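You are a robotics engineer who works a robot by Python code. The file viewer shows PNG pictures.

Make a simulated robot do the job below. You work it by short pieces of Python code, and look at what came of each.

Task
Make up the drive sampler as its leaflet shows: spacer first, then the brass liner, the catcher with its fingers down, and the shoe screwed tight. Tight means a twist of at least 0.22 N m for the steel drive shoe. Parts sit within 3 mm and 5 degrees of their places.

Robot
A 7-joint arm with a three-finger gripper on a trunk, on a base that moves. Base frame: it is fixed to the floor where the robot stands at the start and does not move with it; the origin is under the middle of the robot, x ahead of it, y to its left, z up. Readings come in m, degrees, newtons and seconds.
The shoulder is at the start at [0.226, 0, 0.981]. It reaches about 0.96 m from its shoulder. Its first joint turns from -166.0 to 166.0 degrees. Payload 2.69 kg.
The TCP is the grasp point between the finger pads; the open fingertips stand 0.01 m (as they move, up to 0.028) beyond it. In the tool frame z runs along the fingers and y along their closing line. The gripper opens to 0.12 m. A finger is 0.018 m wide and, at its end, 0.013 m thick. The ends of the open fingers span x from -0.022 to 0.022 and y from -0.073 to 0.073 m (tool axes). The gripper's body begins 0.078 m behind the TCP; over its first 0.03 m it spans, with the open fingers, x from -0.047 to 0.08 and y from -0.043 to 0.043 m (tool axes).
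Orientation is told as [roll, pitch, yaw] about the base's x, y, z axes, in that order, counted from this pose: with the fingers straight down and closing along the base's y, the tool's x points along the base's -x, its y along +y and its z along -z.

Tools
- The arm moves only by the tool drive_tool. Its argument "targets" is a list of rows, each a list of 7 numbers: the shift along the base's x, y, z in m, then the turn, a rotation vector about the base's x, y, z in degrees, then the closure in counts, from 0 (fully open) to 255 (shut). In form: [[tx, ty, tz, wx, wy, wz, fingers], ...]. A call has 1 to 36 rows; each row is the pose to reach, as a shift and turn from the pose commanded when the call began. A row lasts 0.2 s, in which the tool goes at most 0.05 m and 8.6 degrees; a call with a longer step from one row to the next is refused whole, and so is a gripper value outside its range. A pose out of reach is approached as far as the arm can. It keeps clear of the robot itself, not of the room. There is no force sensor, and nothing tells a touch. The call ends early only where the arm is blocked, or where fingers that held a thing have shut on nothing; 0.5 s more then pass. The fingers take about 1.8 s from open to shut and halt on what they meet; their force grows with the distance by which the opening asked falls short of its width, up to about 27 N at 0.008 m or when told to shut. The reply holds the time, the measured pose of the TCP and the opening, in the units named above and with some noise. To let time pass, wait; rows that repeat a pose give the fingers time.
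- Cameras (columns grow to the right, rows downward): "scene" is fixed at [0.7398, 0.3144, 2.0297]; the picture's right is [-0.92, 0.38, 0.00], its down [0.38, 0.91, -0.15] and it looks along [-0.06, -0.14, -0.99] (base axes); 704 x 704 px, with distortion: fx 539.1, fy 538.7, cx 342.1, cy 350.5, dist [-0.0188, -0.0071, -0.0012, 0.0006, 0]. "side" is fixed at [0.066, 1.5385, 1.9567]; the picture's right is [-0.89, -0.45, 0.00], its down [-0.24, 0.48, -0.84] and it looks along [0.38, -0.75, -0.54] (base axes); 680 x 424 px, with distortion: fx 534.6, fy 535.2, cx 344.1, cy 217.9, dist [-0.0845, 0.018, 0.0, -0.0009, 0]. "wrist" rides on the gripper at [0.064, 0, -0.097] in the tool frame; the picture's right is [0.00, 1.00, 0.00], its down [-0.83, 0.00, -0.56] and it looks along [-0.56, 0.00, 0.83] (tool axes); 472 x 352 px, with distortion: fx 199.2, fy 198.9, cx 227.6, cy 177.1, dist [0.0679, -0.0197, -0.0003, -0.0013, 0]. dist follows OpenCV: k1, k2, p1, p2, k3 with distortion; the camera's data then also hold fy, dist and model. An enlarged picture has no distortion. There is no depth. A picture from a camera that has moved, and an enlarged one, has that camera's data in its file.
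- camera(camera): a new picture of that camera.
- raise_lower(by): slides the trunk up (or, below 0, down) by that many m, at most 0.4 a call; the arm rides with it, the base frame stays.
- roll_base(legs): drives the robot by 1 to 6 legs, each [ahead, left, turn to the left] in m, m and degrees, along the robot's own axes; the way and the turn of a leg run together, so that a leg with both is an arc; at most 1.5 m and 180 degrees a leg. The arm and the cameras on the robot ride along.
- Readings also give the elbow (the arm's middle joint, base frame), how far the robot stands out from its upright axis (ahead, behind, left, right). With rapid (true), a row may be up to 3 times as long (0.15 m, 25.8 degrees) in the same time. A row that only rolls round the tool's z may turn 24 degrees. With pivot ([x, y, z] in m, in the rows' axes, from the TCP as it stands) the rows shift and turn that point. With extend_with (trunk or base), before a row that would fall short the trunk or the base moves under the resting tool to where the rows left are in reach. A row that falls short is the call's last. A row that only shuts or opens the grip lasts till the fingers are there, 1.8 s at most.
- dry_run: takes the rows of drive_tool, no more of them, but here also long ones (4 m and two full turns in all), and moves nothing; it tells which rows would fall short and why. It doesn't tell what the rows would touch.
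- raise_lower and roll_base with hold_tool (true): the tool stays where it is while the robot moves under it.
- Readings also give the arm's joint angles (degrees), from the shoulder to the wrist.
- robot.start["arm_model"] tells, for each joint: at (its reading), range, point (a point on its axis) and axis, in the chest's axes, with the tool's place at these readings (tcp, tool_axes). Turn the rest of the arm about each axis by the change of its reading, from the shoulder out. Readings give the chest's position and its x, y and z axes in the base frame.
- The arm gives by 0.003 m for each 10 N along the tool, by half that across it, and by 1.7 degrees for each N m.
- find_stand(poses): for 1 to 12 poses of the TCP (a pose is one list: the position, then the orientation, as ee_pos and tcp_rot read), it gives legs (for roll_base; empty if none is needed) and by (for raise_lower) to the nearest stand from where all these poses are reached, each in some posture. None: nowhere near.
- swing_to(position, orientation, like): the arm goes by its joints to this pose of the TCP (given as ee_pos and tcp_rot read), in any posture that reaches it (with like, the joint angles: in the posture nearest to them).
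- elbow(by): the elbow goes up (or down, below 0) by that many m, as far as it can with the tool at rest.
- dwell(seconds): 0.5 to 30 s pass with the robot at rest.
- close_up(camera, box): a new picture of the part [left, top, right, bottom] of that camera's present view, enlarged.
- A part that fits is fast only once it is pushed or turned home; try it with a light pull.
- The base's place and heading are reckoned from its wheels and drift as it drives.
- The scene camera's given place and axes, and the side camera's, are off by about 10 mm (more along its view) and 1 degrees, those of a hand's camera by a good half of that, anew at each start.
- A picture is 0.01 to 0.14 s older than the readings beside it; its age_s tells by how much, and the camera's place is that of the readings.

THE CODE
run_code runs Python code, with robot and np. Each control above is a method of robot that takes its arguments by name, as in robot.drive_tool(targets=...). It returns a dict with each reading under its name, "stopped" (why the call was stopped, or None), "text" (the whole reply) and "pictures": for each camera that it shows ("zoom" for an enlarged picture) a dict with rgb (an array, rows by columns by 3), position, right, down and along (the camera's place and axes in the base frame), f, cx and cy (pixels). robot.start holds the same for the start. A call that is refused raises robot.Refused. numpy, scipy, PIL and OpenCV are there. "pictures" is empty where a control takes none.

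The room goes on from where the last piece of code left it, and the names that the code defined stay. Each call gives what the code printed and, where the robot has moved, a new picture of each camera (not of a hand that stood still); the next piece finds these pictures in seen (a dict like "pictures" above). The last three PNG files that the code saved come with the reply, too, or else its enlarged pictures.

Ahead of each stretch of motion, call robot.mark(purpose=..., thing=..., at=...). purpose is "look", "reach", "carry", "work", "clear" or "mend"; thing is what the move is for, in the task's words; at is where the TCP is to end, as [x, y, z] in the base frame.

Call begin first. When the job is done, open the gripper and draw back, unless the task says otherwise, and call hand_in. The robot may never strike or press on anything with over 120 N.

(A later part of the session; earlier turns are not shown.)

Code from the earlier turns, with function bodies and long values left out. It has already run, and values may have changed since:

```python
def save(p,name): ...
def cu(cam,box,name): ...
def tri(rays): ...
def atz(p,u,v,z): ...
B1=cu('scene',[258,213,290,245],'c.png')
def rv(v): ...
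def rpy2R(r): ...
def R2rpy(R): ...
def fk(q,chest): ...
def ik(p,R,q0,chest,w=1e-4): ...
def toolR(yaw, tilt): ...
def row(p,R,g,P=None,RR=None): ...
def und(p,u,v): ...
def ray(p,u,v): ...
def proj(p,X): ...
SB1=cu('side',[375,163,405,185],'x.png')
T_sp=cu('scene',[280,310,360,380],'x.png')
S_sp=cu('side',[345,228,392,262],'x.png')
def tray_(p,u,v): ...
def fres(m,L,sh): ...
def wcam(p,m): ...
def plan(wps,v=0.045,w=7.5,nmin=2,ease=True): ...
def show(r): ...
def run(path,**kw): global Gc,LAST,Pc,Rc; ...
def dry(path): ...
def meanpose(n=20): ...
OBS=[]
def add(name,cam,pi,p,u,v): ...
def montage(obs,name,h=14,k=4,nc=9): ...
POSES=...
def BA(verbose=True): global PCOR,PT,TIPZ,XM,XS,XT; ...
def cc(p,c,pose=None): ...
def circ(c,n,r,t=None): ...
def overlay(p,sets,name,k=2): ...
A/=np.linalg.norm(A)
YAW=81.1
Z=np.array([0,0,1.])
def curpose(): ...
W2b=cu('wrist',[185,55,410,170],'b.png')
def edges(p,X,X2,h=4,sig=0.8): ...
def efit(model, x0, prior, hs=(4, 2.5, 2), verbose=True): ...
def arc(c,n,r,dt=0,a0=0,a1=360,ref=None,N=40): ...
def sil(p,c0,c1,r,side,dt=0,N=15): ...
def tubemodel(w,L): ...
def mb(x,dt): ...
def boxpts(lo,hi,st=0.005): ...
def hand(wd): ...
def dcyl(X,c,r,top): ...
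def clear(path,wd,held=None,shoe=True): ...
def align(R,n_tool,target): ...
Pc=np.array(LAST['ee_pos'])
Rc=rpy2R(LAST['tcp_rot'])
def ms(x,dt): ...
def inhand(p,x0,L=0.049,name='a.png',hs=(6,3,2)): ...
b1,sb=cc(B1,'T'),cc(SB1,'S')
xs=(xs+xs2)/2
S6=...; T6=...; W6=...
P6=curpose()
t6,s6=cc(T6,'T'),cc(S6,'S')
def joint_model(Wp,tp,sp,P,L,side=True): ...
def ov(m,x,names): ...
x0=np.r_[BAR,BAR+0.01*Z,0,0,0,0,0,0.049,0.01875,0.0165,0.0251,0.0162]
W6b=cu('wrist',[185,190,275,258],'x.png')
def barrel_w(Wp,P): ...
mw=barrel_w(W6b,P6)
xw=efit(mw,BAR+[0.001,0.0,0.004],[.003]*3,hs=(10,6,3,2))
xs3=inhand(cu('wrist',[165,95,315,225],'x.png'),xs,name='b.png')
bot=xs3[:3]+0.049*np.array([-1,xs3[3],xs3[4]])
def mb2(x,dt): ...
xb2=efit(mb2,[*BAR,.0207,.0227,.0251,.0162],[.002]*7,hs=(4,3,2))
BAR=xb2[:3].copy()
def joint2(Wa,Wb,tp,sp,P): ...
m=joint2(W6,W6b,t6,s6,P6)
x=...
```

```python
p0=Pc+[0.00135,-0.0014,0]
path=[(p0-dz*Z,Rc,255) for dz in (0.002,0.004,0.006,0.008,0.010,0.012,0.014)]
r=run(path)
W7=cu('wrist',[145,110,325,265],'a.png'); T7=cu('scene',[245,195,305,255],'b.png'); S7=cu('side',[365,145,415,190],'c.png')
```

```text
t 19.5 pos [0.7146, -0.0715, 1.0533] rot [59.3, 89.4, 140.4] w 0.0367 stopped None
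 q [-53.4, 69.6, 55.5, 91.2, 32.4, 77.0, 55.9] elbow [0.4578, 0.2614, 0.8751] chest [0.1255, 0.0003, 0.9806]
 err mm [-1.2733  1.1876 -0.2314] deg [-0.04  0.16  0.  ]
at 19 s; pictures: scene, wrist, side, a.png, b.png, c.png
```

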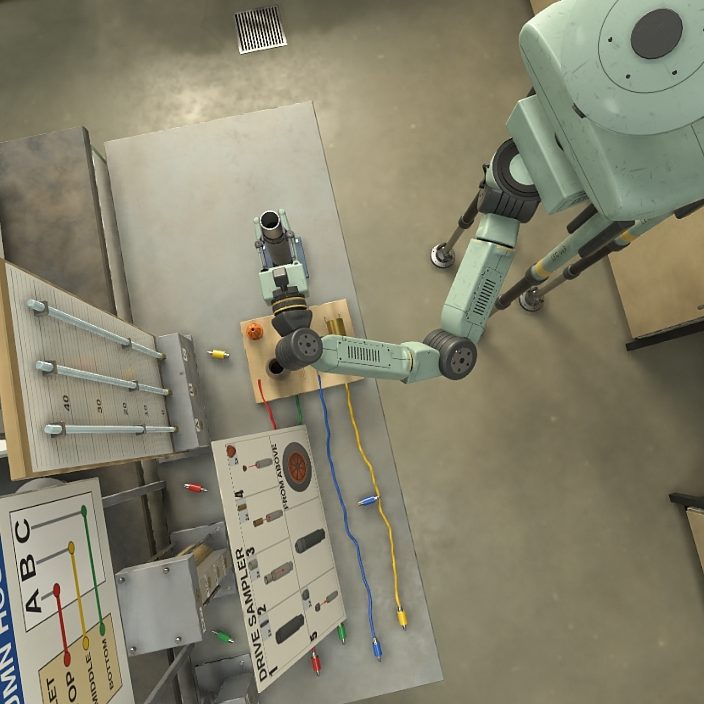

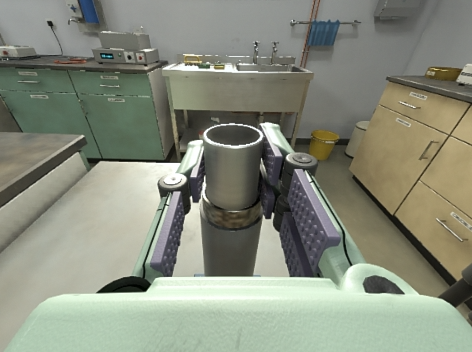

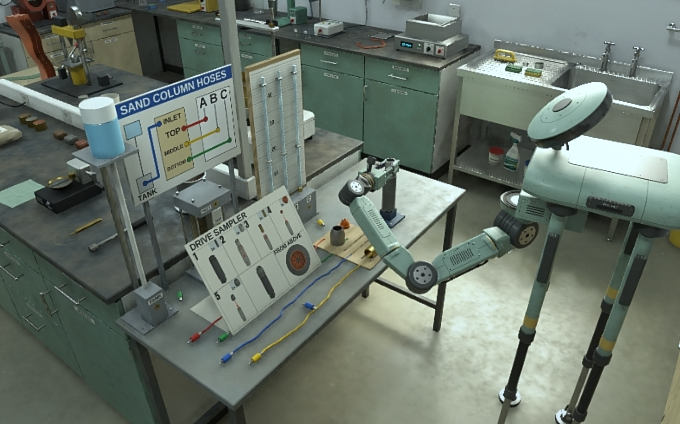

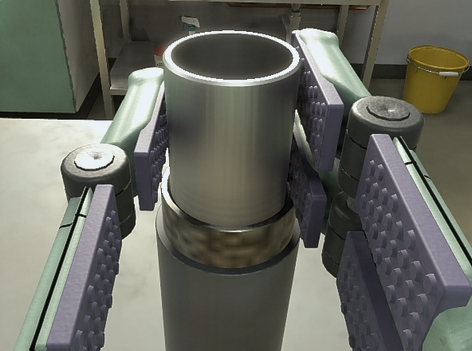

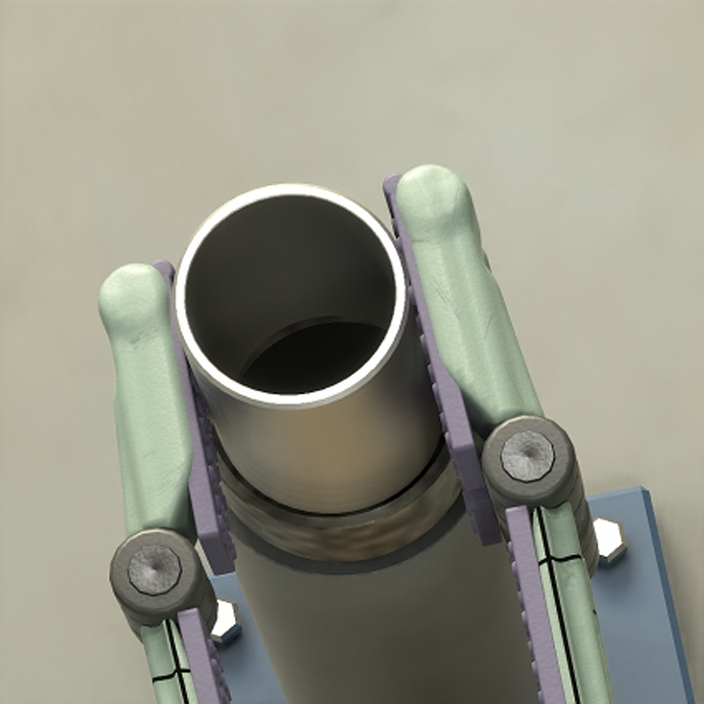

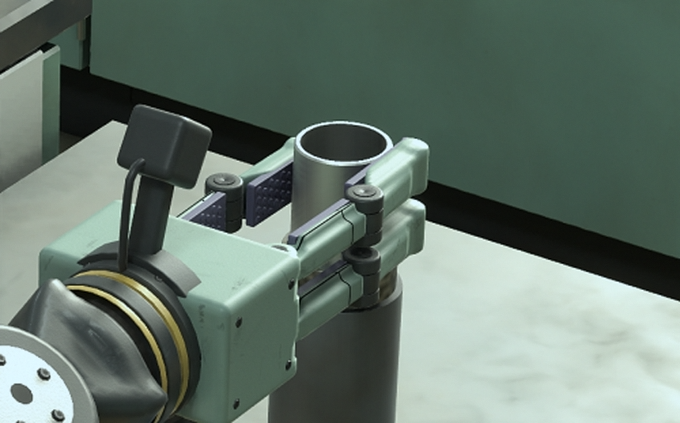

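```python
P_ins=(Pc.copy(),Rc.copy()); XS_ins=xs3.copy()
robot.mark(purpose='clear',thing='spacer',at=Pc.tolist())
r=run([(Pc,Rc,160)])
W8=cu('wrist',[175,160,295,250],'a.png'); T8=cu('scene',[255,210,295,250],'b.png')
```

```text
t 20.0 pos [0.7146, -0.0715, 1.0532] rot [57.4, 89.4, 138.7] w 0.0454 stopped None
 q [-53.4, 69.6, 55.5, 91.2, 32.4, 77.0, 55.9] elbow [0.4578, 0.2614, 0.8751] chest [0.1255, 0.0003, 0.9806]
 err mm [-1.2733  1.1876 -0.3314] deg [-0.03  0.15  0.2 ]
at 20 s; pictures: scene, wrist, side, a.png, b.png
```

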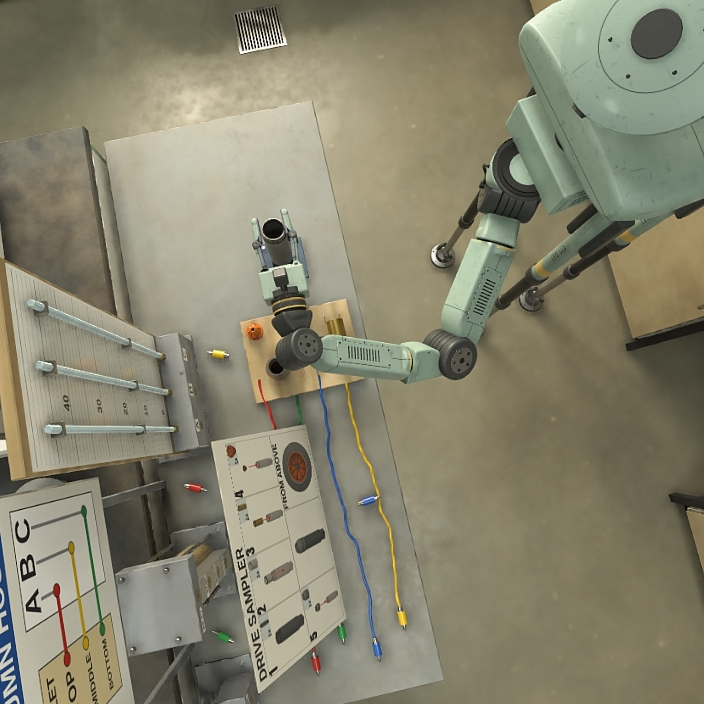

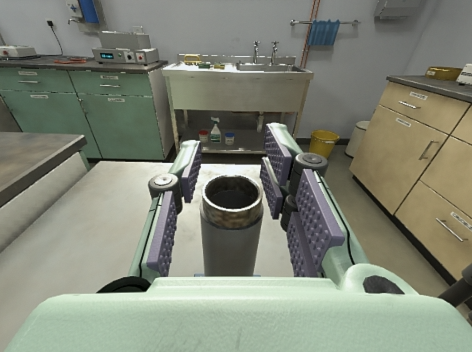

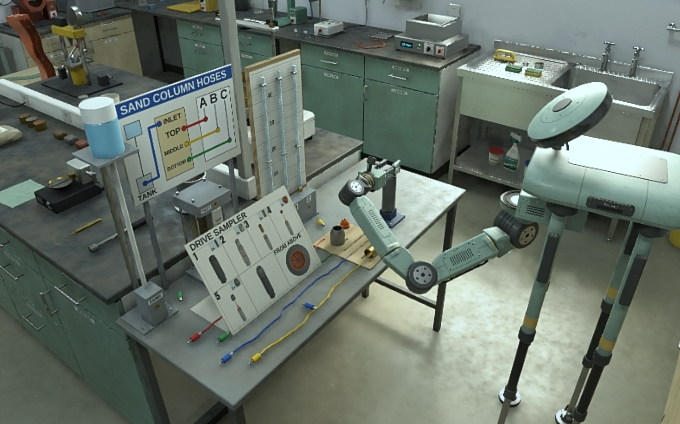

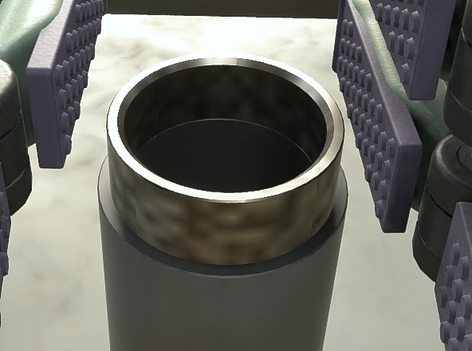

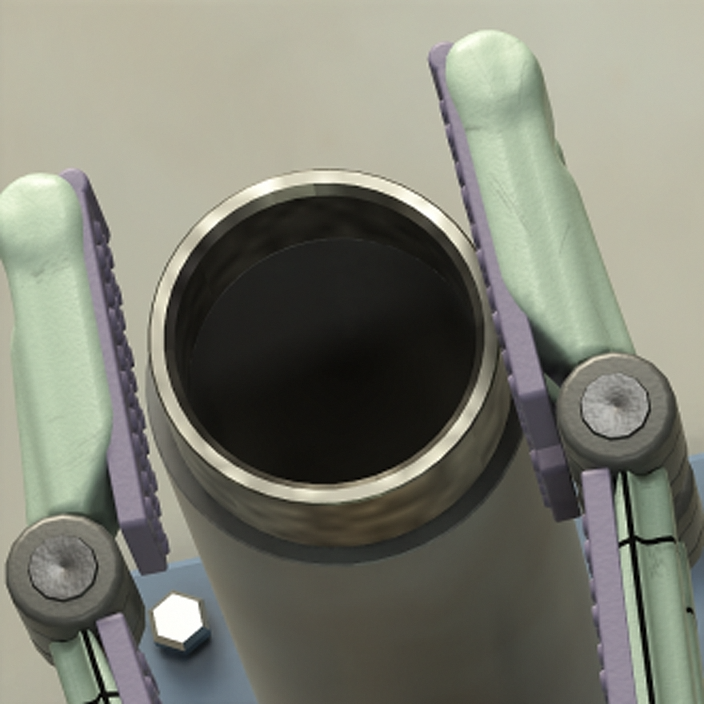

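```python
POSES[8]=(*curpose(),0.0454)
w8=cc(W8,'W',POSES[8]);mw=lambda x,dt:[(w8,arc(x[:3],Z,0.0207,dt)),(w8,arc(x[:3]-0.0158*Z,Z,0.0227,dt,-70,70,w8['position']-x[:3]))]
xw8=efit(mw,xw,[.003]*3,hs=(8,4,2));add('bar_top','W',8,W8,*proj(w8,xw8)[0])
for o in OBS:
    if o[0]=='bar_top' and o[1] in 'TS':
        pp=B1 if o[1]=='T' else SB1;o[3]=pp;o[4],o[5]=proj(cc(pp,o[1]),BAR)[0]
for nme,u,v in [('g+u',238,323),('g-u',235,404),('g+l',291,284),('g-l',288,366)]: add(nme,'S',8,S7,u,v)
add('pA+','T',8,T8,429,49);add('pT+','T',8,T8,83,172)
print('barrel in tool',POSES[8][1].T@(xw8-POSES[8][0]))
BA();BAR=PT['bar_top'].copy();SHOE=PT['shoe_top'].copy()
w2b,tsp,ssp=cc(W2b,'W',PCOR[2]),cc(T_sp,'T'),cc(S_sp,'S')
def ml(x,dt):
    n=np.array([np.cos(x[3]),np.sin(x[3]),0]);c0=x[:3];c1=c0+x[4]*n
    return [(w2b,arc(c0,n,x[5],dt)),(tsp,arc(c1,n,x[5],dt)),(ssp,arc(c1,n,x[5],dt))]+[(tsp,sil(tsp,c0,c1,0.01875,sg,dt)) for sg in(1,-1)]
xl=efit(ml,[0.657,0.0942,0.846,np.radians(81.1),0.093,0.0166],[.003,.003,.003,.03,.002,.001],hs=(4,3,2));print(np.degrees(xl[3]))
TL=cu('scene',[280,300,360,380],'x.png');tl=cc(TL,'T')
overlay(tl,[X for _,X in ml(xl,0)],'b.png',1);ov(ml,xl,[(W2b,'a.png',2)])
```

```text
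pose [ 0.7146 -0.0716  1.0555] [ 64.6206  89.1641 145.8468] sd [0. 0. 0.] [0. 0. 0.]
fit [ 0.7122 -0.0861  1.0294] med px 0.08762880643365366
barrel in tool [-0.0246  0.0004  0.0146]
T [-0.0038  0.0053  0.0045 -0.3942  0.2361 -0.6781] 
S [ 0.009   0.0031  0.0003 -0.5667 -0.2127  0.1171] 
W [ 0.0033 -0.0043 -0.0077 -0.2859  0.4737 -0.2223] [0.0003 0.0003 0.0004 0.1002 0.1155 0.0924] 
 [ 0.0481  0.0002  0.0006  0.017   0.042  -0.1277 -0.0917] rms 0.49527192067606157
pose 0 [ 0.0001  0.0001 -0.0001  0.0066 -0.0231 -0.0015  0.022 ]
pose 1 [-0.0002  0.      0.0001  0.0118  0.0077 -0.0396  0.0246]
pose 2 [-0.0001 -0.0007  0.0001 -0.0089  0.0043  0.0262  0.0269]
pose 3 [ 0.0001  0.0004  0.0001  0.0358 -0.0069  0.0171  0.022 ]
pose 4 [-0.     0.    -0.    -0.    -0.     0.     0.022]
pose 5 [ 0.    -0.     0.    -0.    -0.     0.     0.022]
pose 8 [ 0.0003  0.0002 -0.0002 -0.0151 -0.0087 -0.0208  0.0282]
bar_top [ 0.7126 -0.0851  1.0294] [0.0003 0.0006 0.0007]
bolt_bl [ 0.7578 -0.0534  0.8318] [0.0005 0.0006 0.0008]
bolt_br [ 0.681  -0.0409  0.8318] [0.0005 0.0006 0.0008]
bolt_tl [ 0.745  -0.1306  0.8318] [0.0006 0.0007 0.0008]
bolt_tr [ 0.668  -0.1174  0.8318] [0.0005 0.0006 0.0008]
catch_top [0.8211 0.0577 0.8614] [0.0006 0.0004 0.0008]
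q1 [0.7656 0.1876 0.8313] [0.0005 0.0005 0.0006]
q2 [0.7327 0.1928 0.8314] [0.0005 0.0005 0.0006]
q3 [0.6915 0.1997 0.8313] [0.0005 0.0006 0.0006]
q4 [0.6594 0.2049 0.8314] [0.0006 0.0006 0.0006]
r1 [0.7458 0.0622 0.8314] [0.0004 0.0004 0.0006]
r2 [0.7132 0.0676 0.8313] [0.0004 0.0004 0.0006]
r3 [0.6724 0.0739 0.8313] [0.0004 0.0004 0.0006]
r4 [0.6396 0.0791 0.8313] [0.0004 0.0004 0.0006]
shoe_top [0.8118 0.1481 0.8879] [0.0006 0.0007 0.0012]
tray_bl [0.8865 0.1997 0.8258] [0.0007 0.0007 0.0008]
tray_br [0.641  0.2376 0.8259] [0.0006 0.0007 0.0008]
tray_tl [0.8573 0.0133 0.8258] [0.0006 0.0005 0.0008]
tray_tr [0.6122 0.0521 0.8259] [0.0005 0.0005 0.0007]
fit [0.6571 0.0935 0.8465 1.4145 0.0933 0.0167] med px 0.2659572697537004
81.04756955763472
at 20 s; pictures: x.png, b.png, a.png
```

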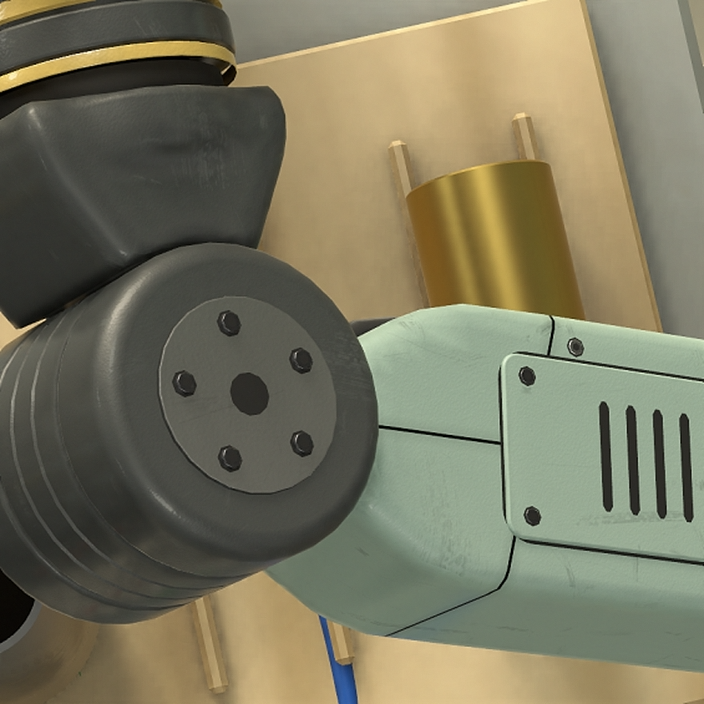

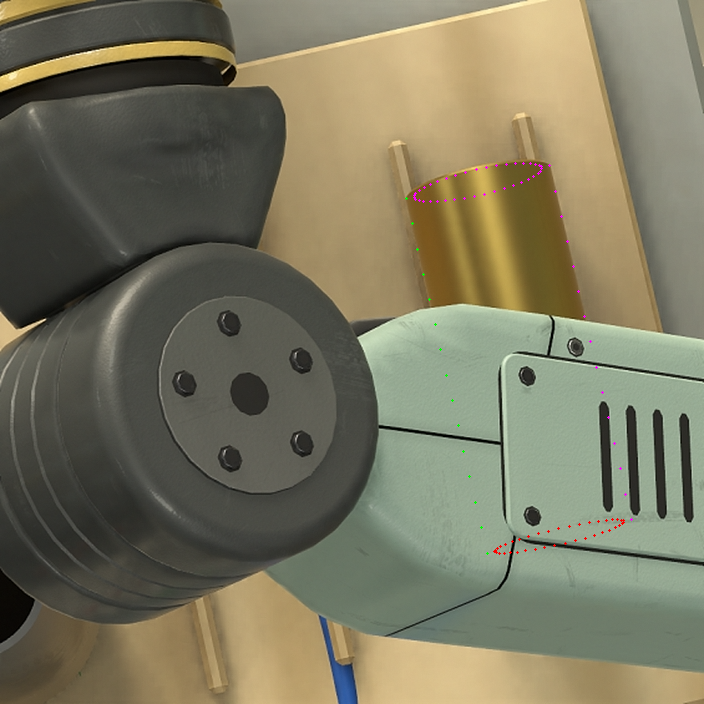

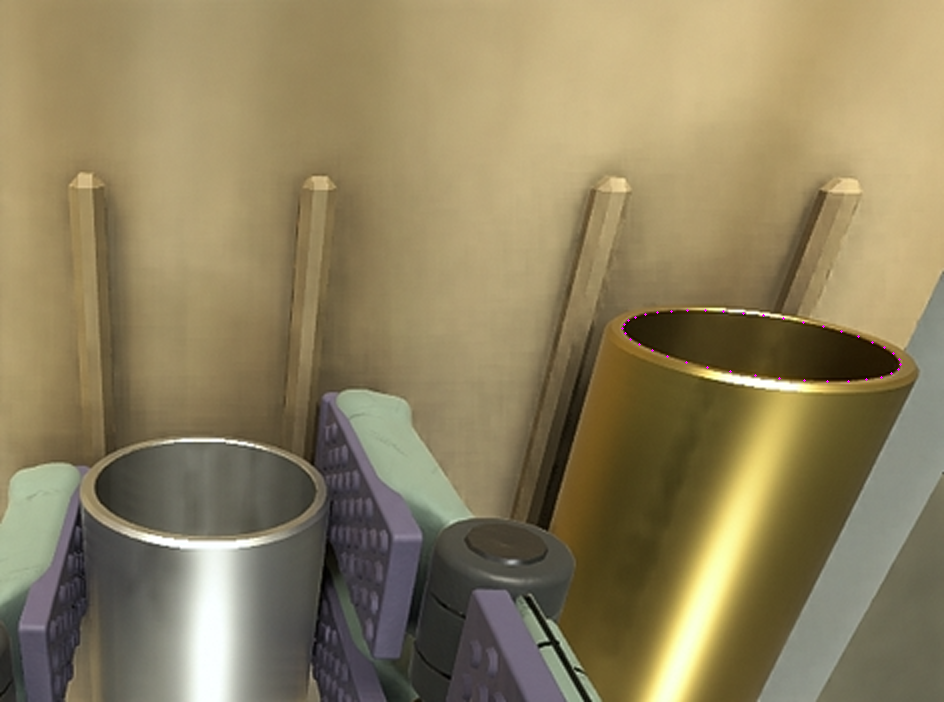

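```python
TRAYZ=0.8275
g=xl[:3]+0.037*A;g[2]=0.8612
path=plan([(Pc+0.045*A+[0,0,0.003],toolR(YAW,82),140),([0.685,0.07,0.99],toolR(YAW,38),125),(g+[0,0,0.05],toolR(YAW,2),125),(g,toolR(YAW,0),135)],v=0.03)
clear(path,0.05)
if dry(path):
    robot.mark(purpose='reach',thing='brass liner',at=g.tolist())
    r=run(path+[(g,toolR(YAW,0),255)])
    W9=cu('wrist',[145,85,335,260],'a.png')
    x9=inhand(W9,[0.037,0,0.0147,0,0,0.01875,0.0166],L=0.0933)
```

```text
fing barrel/shoe/tray/leaflet mm [  2.8  82.    6.5 178.8] at [ 0 15 15 15] of 16
knuck barrel/shoe/tray/leaflet mm [ 19.   76.9  46.5 181.7] at [ 0 15 15 15] of 16
body barrel/shoe/tray/leaflet mm [ 75.6  94.2 111.7 102.5] at [ 0 15 15  1] of 16
16 every row is in reach
t 24.5 pos [0.6629, 0.1305, 0.8611] rot [0.1, 0.1, 81.2] w 0.0373 stopped None
 q [-73.3, 102.8, 81.3, 110.0, 74.8, 93.6, 60.6] elbow [0.3612, 0.327, 1.062] chest [0.1255, 0.0003, 0.9806]
 err mm [ 0.0354  0.3954 -0.1   ] deg [-0.08  0.11  0.1 ]
fit [ 0.0355  0.0001  0.0164 -0.005  -0.0048  0.0189  0.0165] med px 0.2497218636102274
at 25 s; pictures: scene, wrist, side, a.png
```

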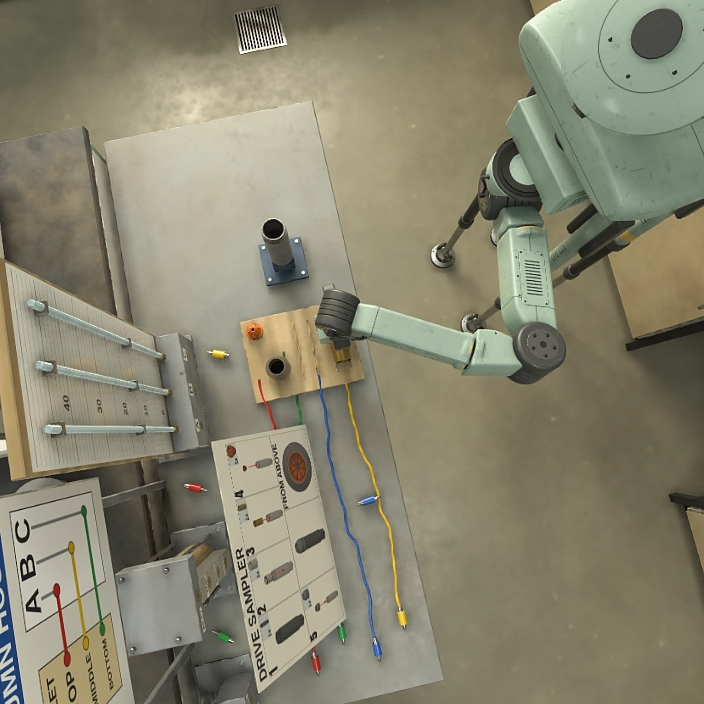

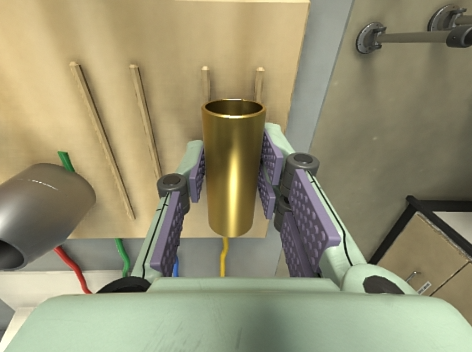

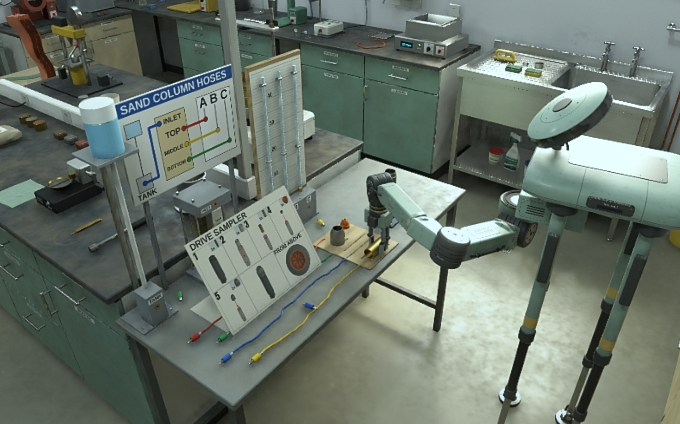

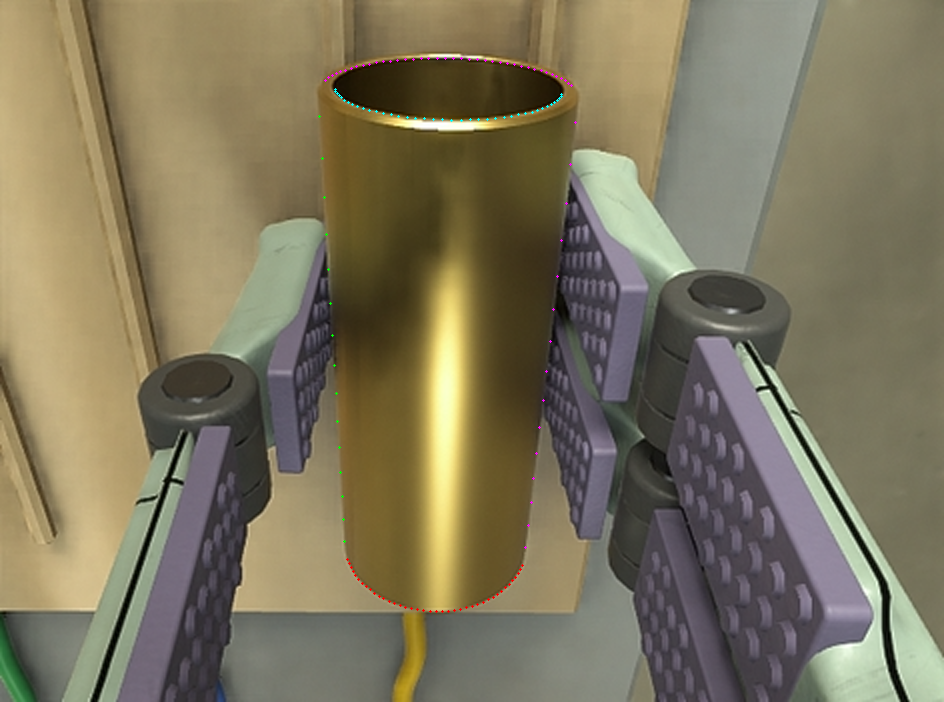

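```python
TC=cu('scene',[238,315,270,347],'x.png');SCc=cu('side',[331,215,359,233],'x.png')
w8=cc(W8,'W',P_ins);BARC=efit(mw,xw8,[.003]*3,hs=(8,4,2));print('barrel in commanded coords',BARC)
nb=np.array([-1,-0.004,0.0]);bot=np.array([-0.0565,-0.0003,0.015])
Rf=align(toolR(YAW,90),nb,-Z);pf=BARC+0.009*Z-Rf@bot
path=plan([(g+[0,0,0.04],toolR(YAW,3),255),([0.685,0.075,1.02],toolR(YAW,45),255),([0.714,-0.02,1.103],toolR(YAW,82),255),(pf,Rf,255)],v=0.028,w=6)
clear(path,0.037,np.vstack([circ(bot+[d,0,0],nb,.019) for d in (0,.03,.06,.093)]))
if dry(path):
    robot.mark(purpose='carry',thing='brass liner',at=(pf-0.04*Z).tolist())
    r=run(path)
    W10=cu('wrist',[145,85,335,260],'a.png');W10b=cu('wrist',[185,210,275,278],'x.png'); T10=cu('scene',[240,185,305,250],'b.png'); S10=cu('side',[365,140,415,190],'c.png')
```

```text
fit [ 0.7132 -0.0863  1.0289] med px 0.22860617142712203
barrel in commanded coords [ 0.7132 -0.0863  1.0289]
fing barrel/shoe/tray/leaflet mm [ 43.1  88.3  13.3 182.5] at [17  0  0  0] of 18
knuck barrel/shoe/tray/leaflet mm [ 42.   83.9  53.2 186.2] at [17  0  0  0] of 18
body barrel/shoe/tray/leaflet mm [ 77.6  98.4 119.2 125.4] at [17  0  0 16] of 18
held barrel/shoe/tray/leaflet mm [  8.5  96.9   6.9 151.4] at [17  0  0  0] of 18
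18 every row is in reach
t 28.6 pos [0.7162, -0.0713, 1.0949] rot [121.8, 89.9, -157.1] w 0.0373 stopped None
 q [-55.4, 78.5, 60.0, 89.2, 22.7, 74.2, 59.5] elbow [0.4533, 0.2784, 0.9268] chest [0.1252, -0.0, 0.9808]
 err mm [0.7731 0.1938 0.4983] deg [-0.07 -0.13  0.  ]
at 29 s; pictures: scene, wrist, side, x.png, b.png, c.png
```

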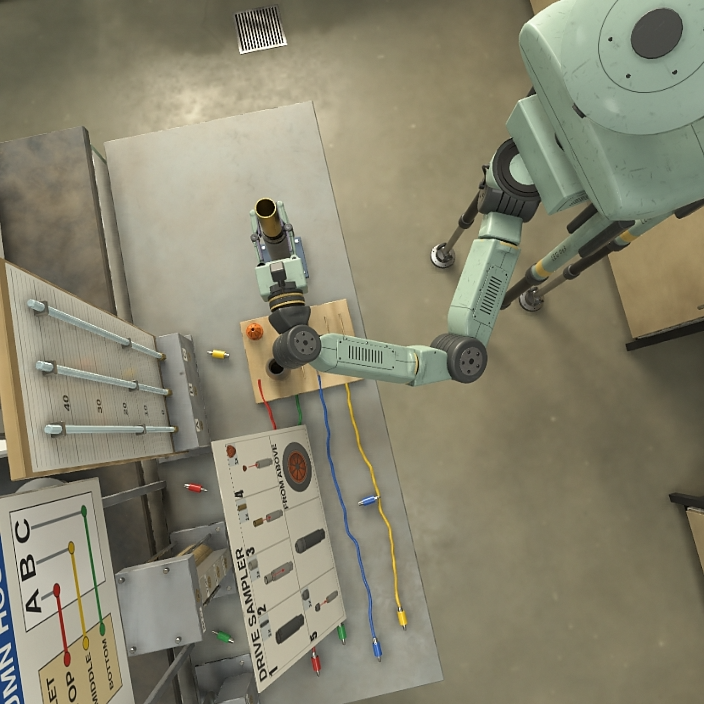

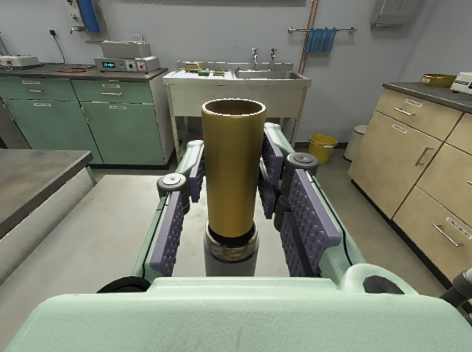

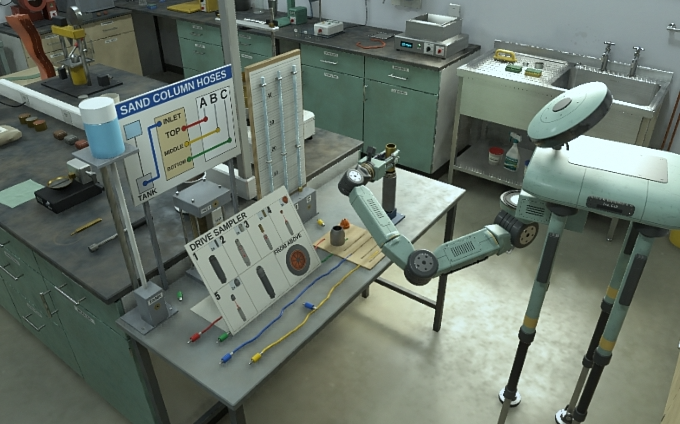

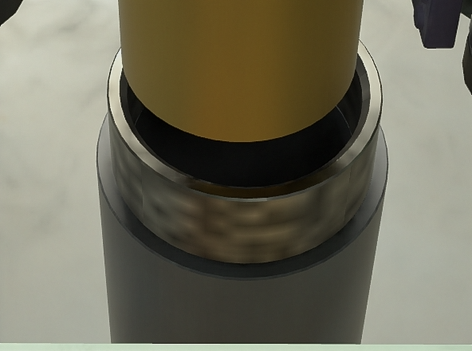

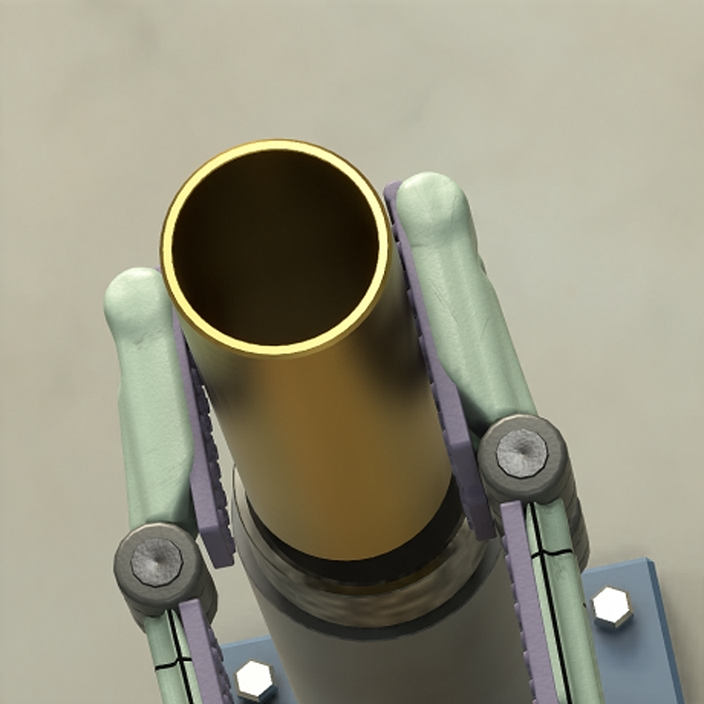

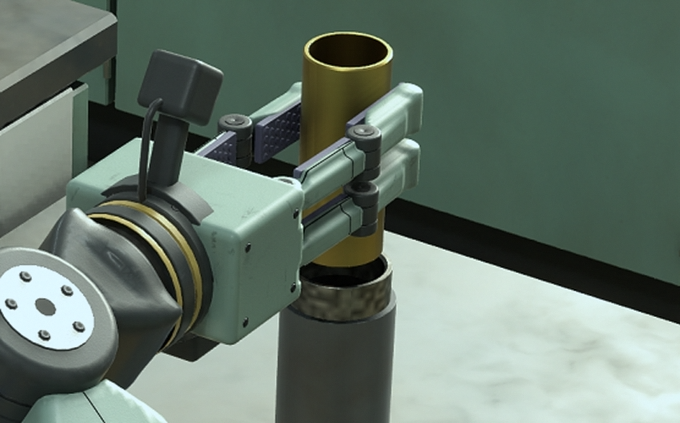

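```python
P10=curpose(); t10,s10=cc(T10,'T'),cc(S10,'S')
b1,sb=cc(B1,'T'),cc(SB1,'S');xb2=efit(mb2,[*BAR,.0207,.0227,.0251,.0158],[.002]*7,hs=(4,3,2));BAR=xb2[:3].copy()
mw10=barrel_w(W10b,P10);xw=efit(mw10,BAR+[0,-0.001,0],[.003]*3,hs=(8,5,3,2))
m0=joint2(W10,W10b,t10,s10,P10)
def m(x,dt):
    n=np.array([x[3],x[4],1]);return m0(x,dt)+[(s10,arc(x[:3]+0.0005*n,n,x[9],dt,-40,75,s10['position']-x[:3]))]
x=efit(m,np.r_[BAR+[.0005,-.0005,.009],0,0,BAR-xw,0.0933,0.01875,0.0167],[.003]*3+[.03,.03]+[.003]*3+[.001,.0003,.0005],hs=(7,4,2.5,2))
print('offset mm',(x[:3]-BAR)*1000,'tilt',np.degrees(x[3:5]))
ov(m,x,[(W10b,'a.png',2),(T10,'b.png',1),(S10,'c.png',2)])
```

```text
pose [ 0.7165 -0.0713  1.0957] [ 104.2079   89.5216 -174.7769] sd [0. 0. 0.] [0. 0. 0.]
fit [ 0.7126 -0.0851  1.0295  0.0207  0.0228  0.0252  0.0158] med px 0.46412847234257965
fit [ 0.7128 -0.0858  1.0315] med px 0.40899259535565946
fit [ 0.7137 -0.0855  1.0367  0.0016 -0.0035  0.      0.0014 -0.0006  0.0936  0.0189  0.0169] med px 0.24680934472568017
offset mm [ 1.0832 -0.4857  7.2538] tilt [ 0.0944 -0.2029]
at 29 s; pictures: a.png, b.png, c.png
```

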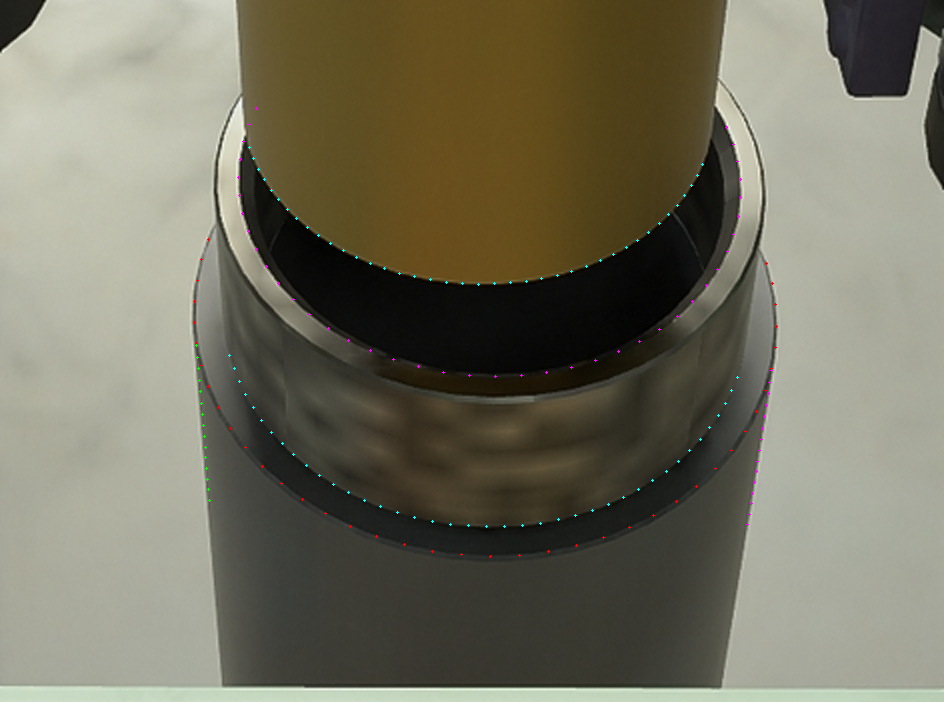

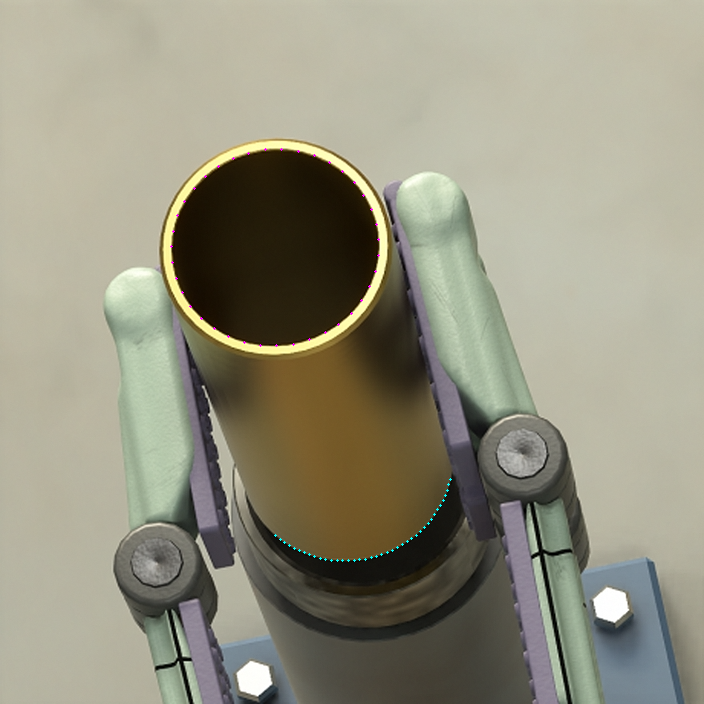

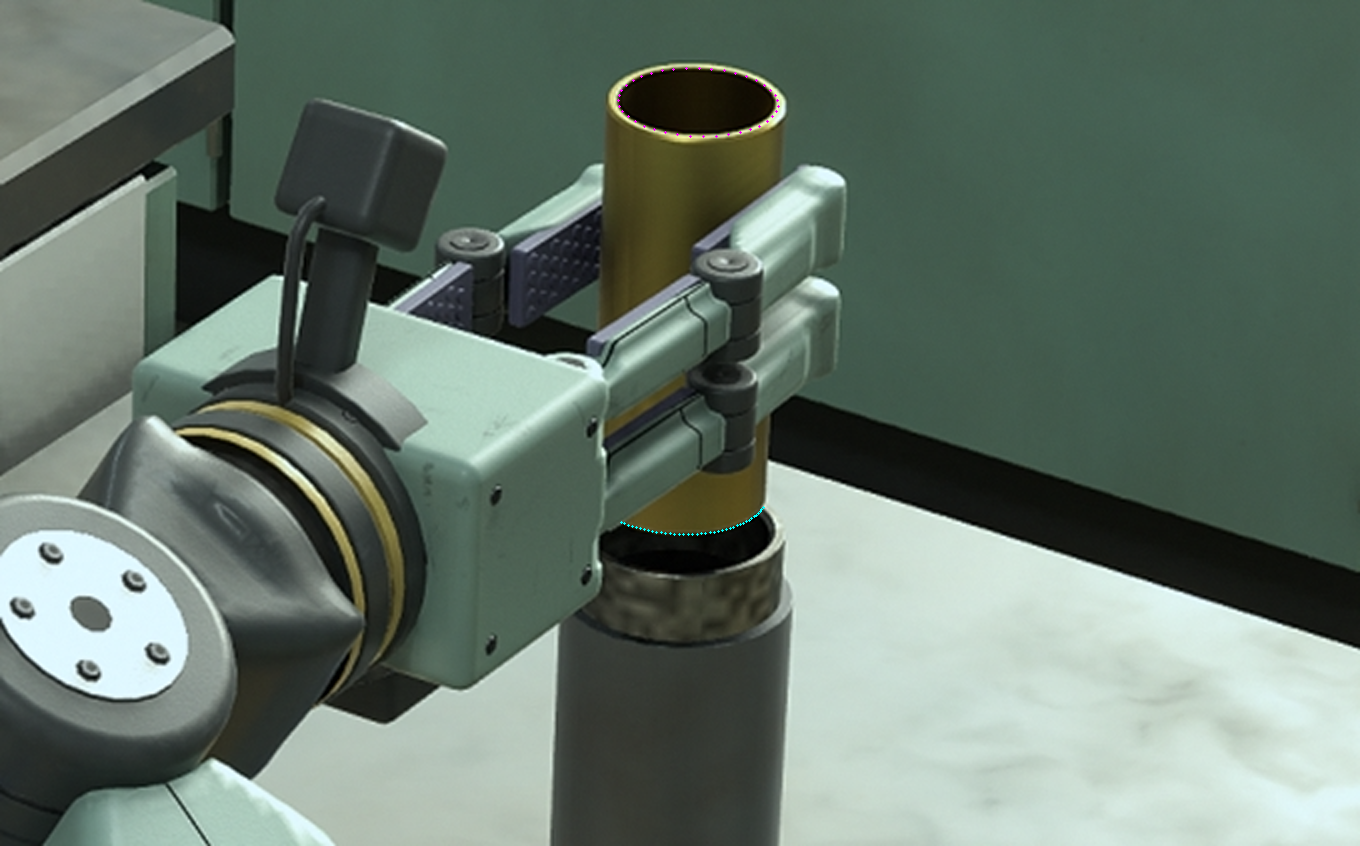

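```python
p0=Pc+[-0.0010,0.0003,0]
path=[(p0-dz*Z,Rc,255) for dz in (0.002,0.004,0.006,0.008,0.011,0.015,0.020,0.026,0.032,0.036,0.039)]
r=run(path)
W11=cu('wrist',[145,85,335,260],'a.png')
x11=inhand(W11,x9,L=0.0933)
```

```text
t 31.1 pos [0.7149, -0.0714, 1.0548] rot [112.2, 89.8, -166.8] w 0.0373 stopped None
 q [-56.7, 74.5, 62.1, 91.2, 25.0, 74.4, 61.6] elbow [0.4473, 0.2741, 0.904] chest [0.1252, -0.0, 0.9808]
 err mm [ 0.4731 -0.2062 -0.6017] deg [-0.08 -0.03 -0.1 ]
fit [ 0.0334  0.0003  0.025  -0.0058 -0.0108  0.0205  0.018 ] med px 0.21417912880067919
at 31 s; pictures: scene, wrist, side, a.png
```

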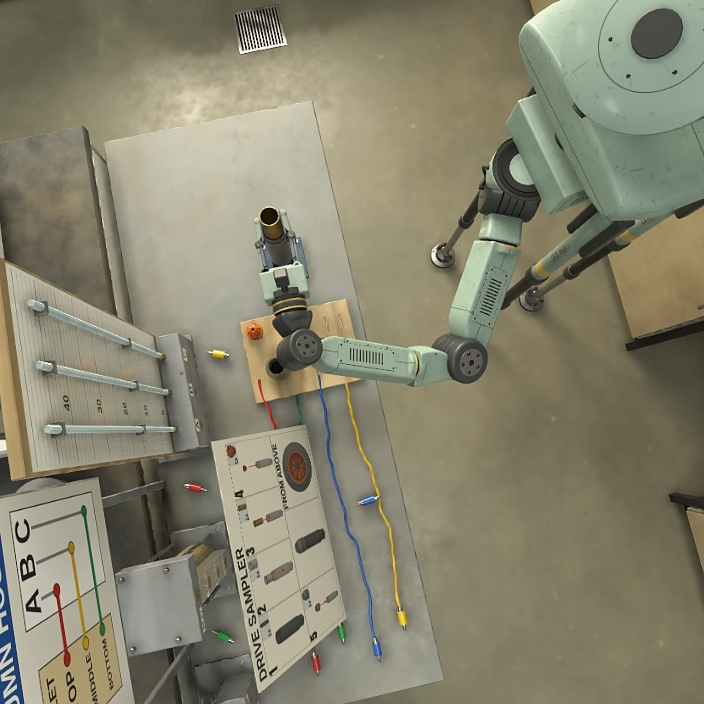

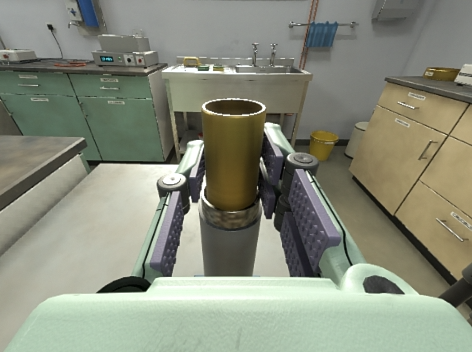

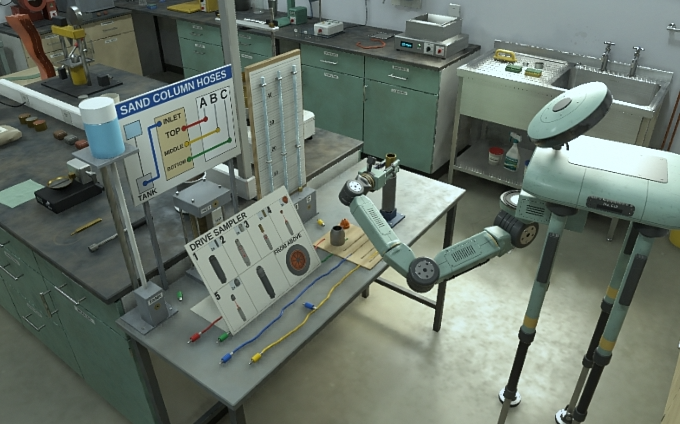

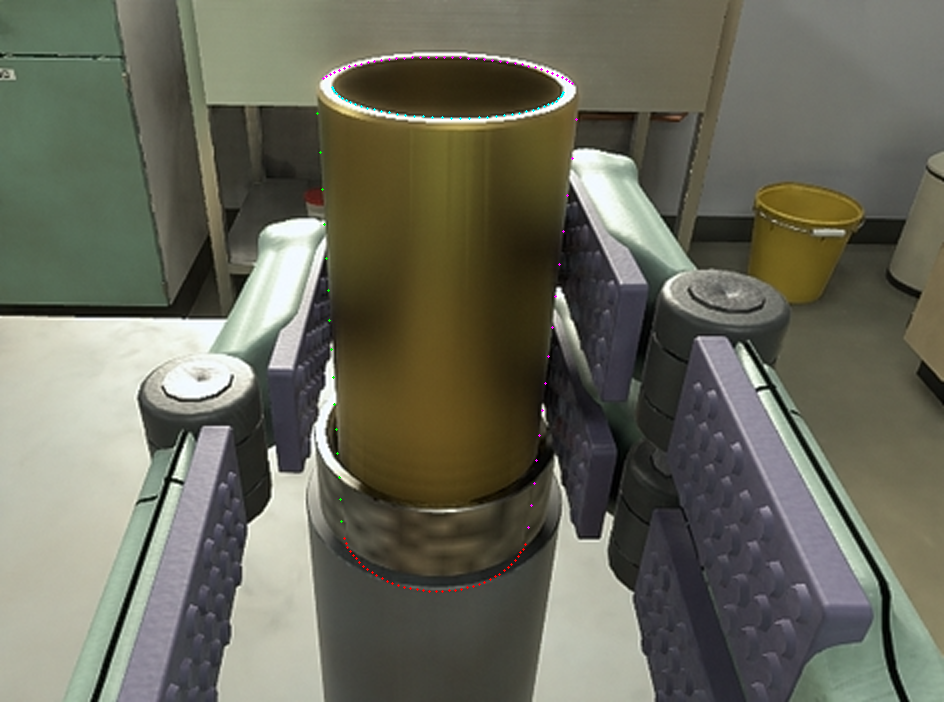

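```python
robot.mark(purpose='clear',thing='brass liner',at=Pc.tolist())
r=run([(Pc,Rc,160)])
W12=cu('wrist',[175,160,295,250],'a.png'); T12=cu('scene',[255,210,295,250],'b.png')
```

```text
t 31.7 pos [0.7148, -0.0713, 1.055] rot [109.9, 89.9, -169.1] w 0.0449 stopped None
 q [-56.7, 74.5, 62.1, 91.1, 25.0, 74.4, 61.6] elbow [0.4473, 0.2741, 0.904] chest [0.1251, -0.0, 0.9809]
 err mm [ 0.3731 -0.1062 -0.4017] deg [-0.05 -0.13 -0.1 ]
at 32 s; pictures: scene, wrist, side, a.png, b.png
```

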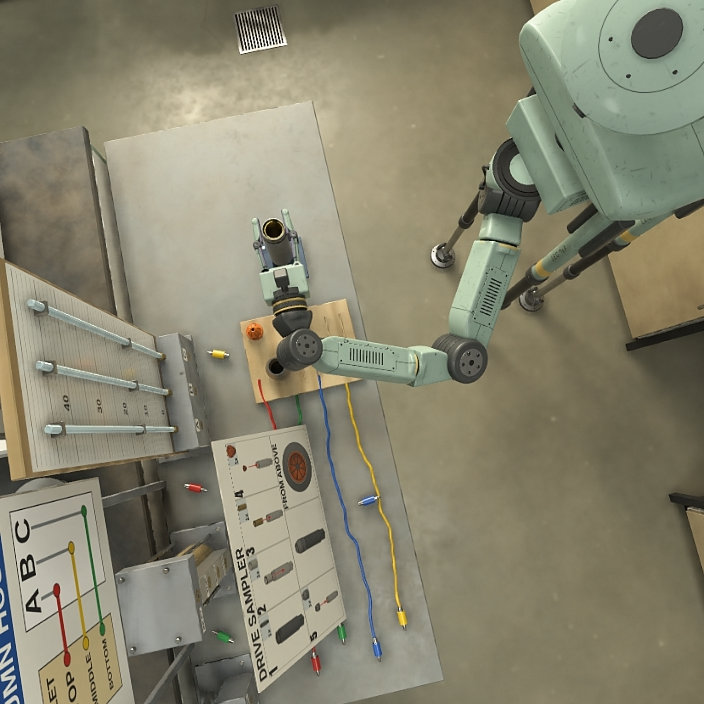

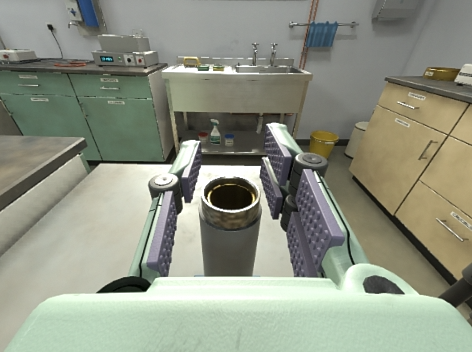

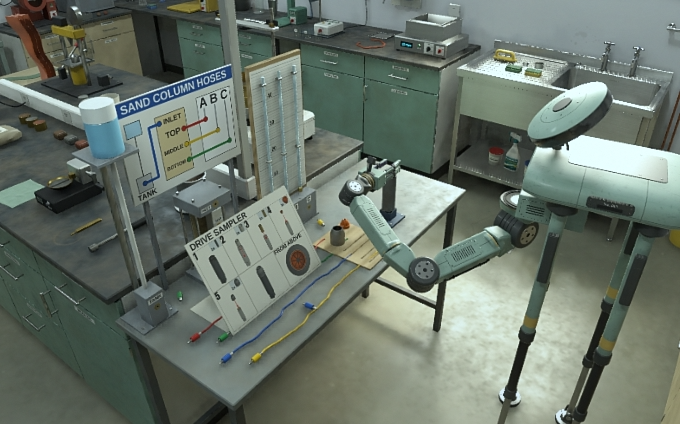

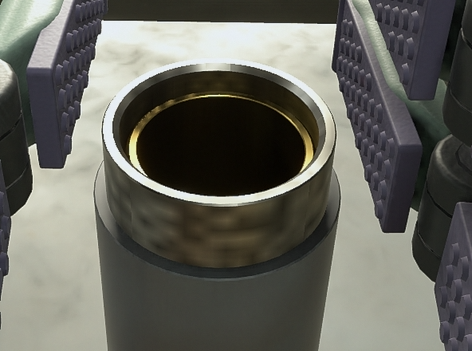

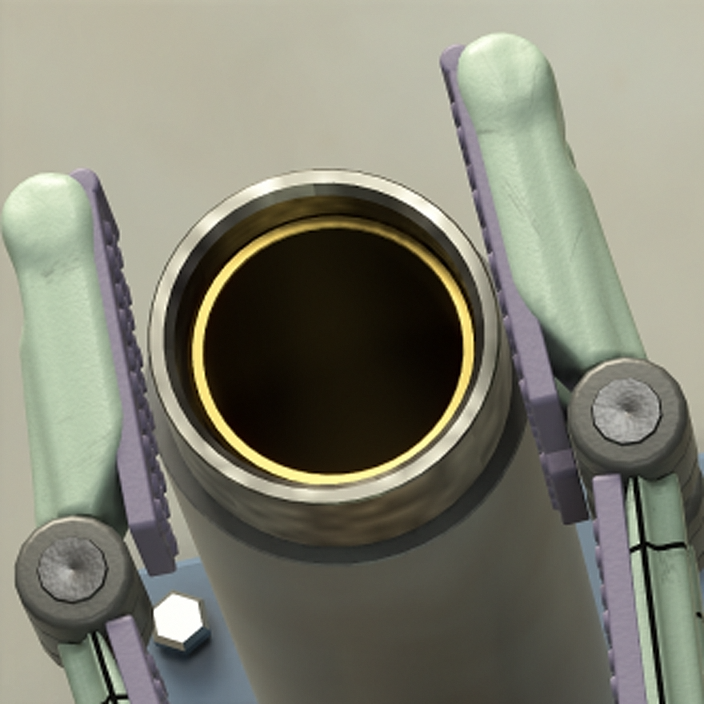

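```python
P12=curpose();w12,t12=cc(W12,'W',P12),cc(T12,'T')
def m(x,dt):
    B=x[:3];ref=w12['position']-B
    return [(w12,arc(B,Z,0.0207,dt)),(w12,arc(B-0.0158*Z,Z,0.0227,dt,-70,70,ref)),(w12,arc(B+x[3:6],Z,0.0168,dt,85,275,ref)),(t12,arc(BAR+x[3:6],Z,0.0168,dt))]
x=efit(m,[*(BAR+[0,-.001,0]),0,0,-0.009],[.003]*6,hs=(8,4,2));ov(m,x,[(W12,'a.png',2)])
tc,sc_=cc(TC,'T'),cc(SCc,'S')
def mc(x,dt,cams=None):
    o=[];B=x[:3]
    for p in (cams or (tc,sc_)):
        ref=p['position']-B
        o+=[(p,arc(B+0.0004*Z,Z,x[3],dt,-60 if p is not sc_ else -15,70,ref)),(p,arc(B+x[4]*Z,Z,x[3]-0.0004,dt,*((-180,180) if p is not sc_ else (-30,120)),ref)),(p,arc(B+x[5]*Z,Z,0.0037,dt))]
    return o
overlay(tc,[X for p,X in mc(np.array([0.8325,0.048,0.8277,0.01875,0.011,0.034]),0) if p is tc],'b.png',1)
overlay(sc_,[X for p,X in mc(np.array([0.8325,0.048,0.8277,0.01875,0.011,0.034]),0) if p is sc_],'c.png',2)
```

```text
pose [ 0.7154 -0.0702  1.0572] [ 98.9553  89.6073 179.9155] sd [0. 0. 0.] [0. 0. 0.]
fit [ 0.7132 -0.0861  1.0291 -0.0005 -0.0002 -0.0063] med px 0.21941639183110678
at 32 s; pictures: a.png, b.png, c.png
```

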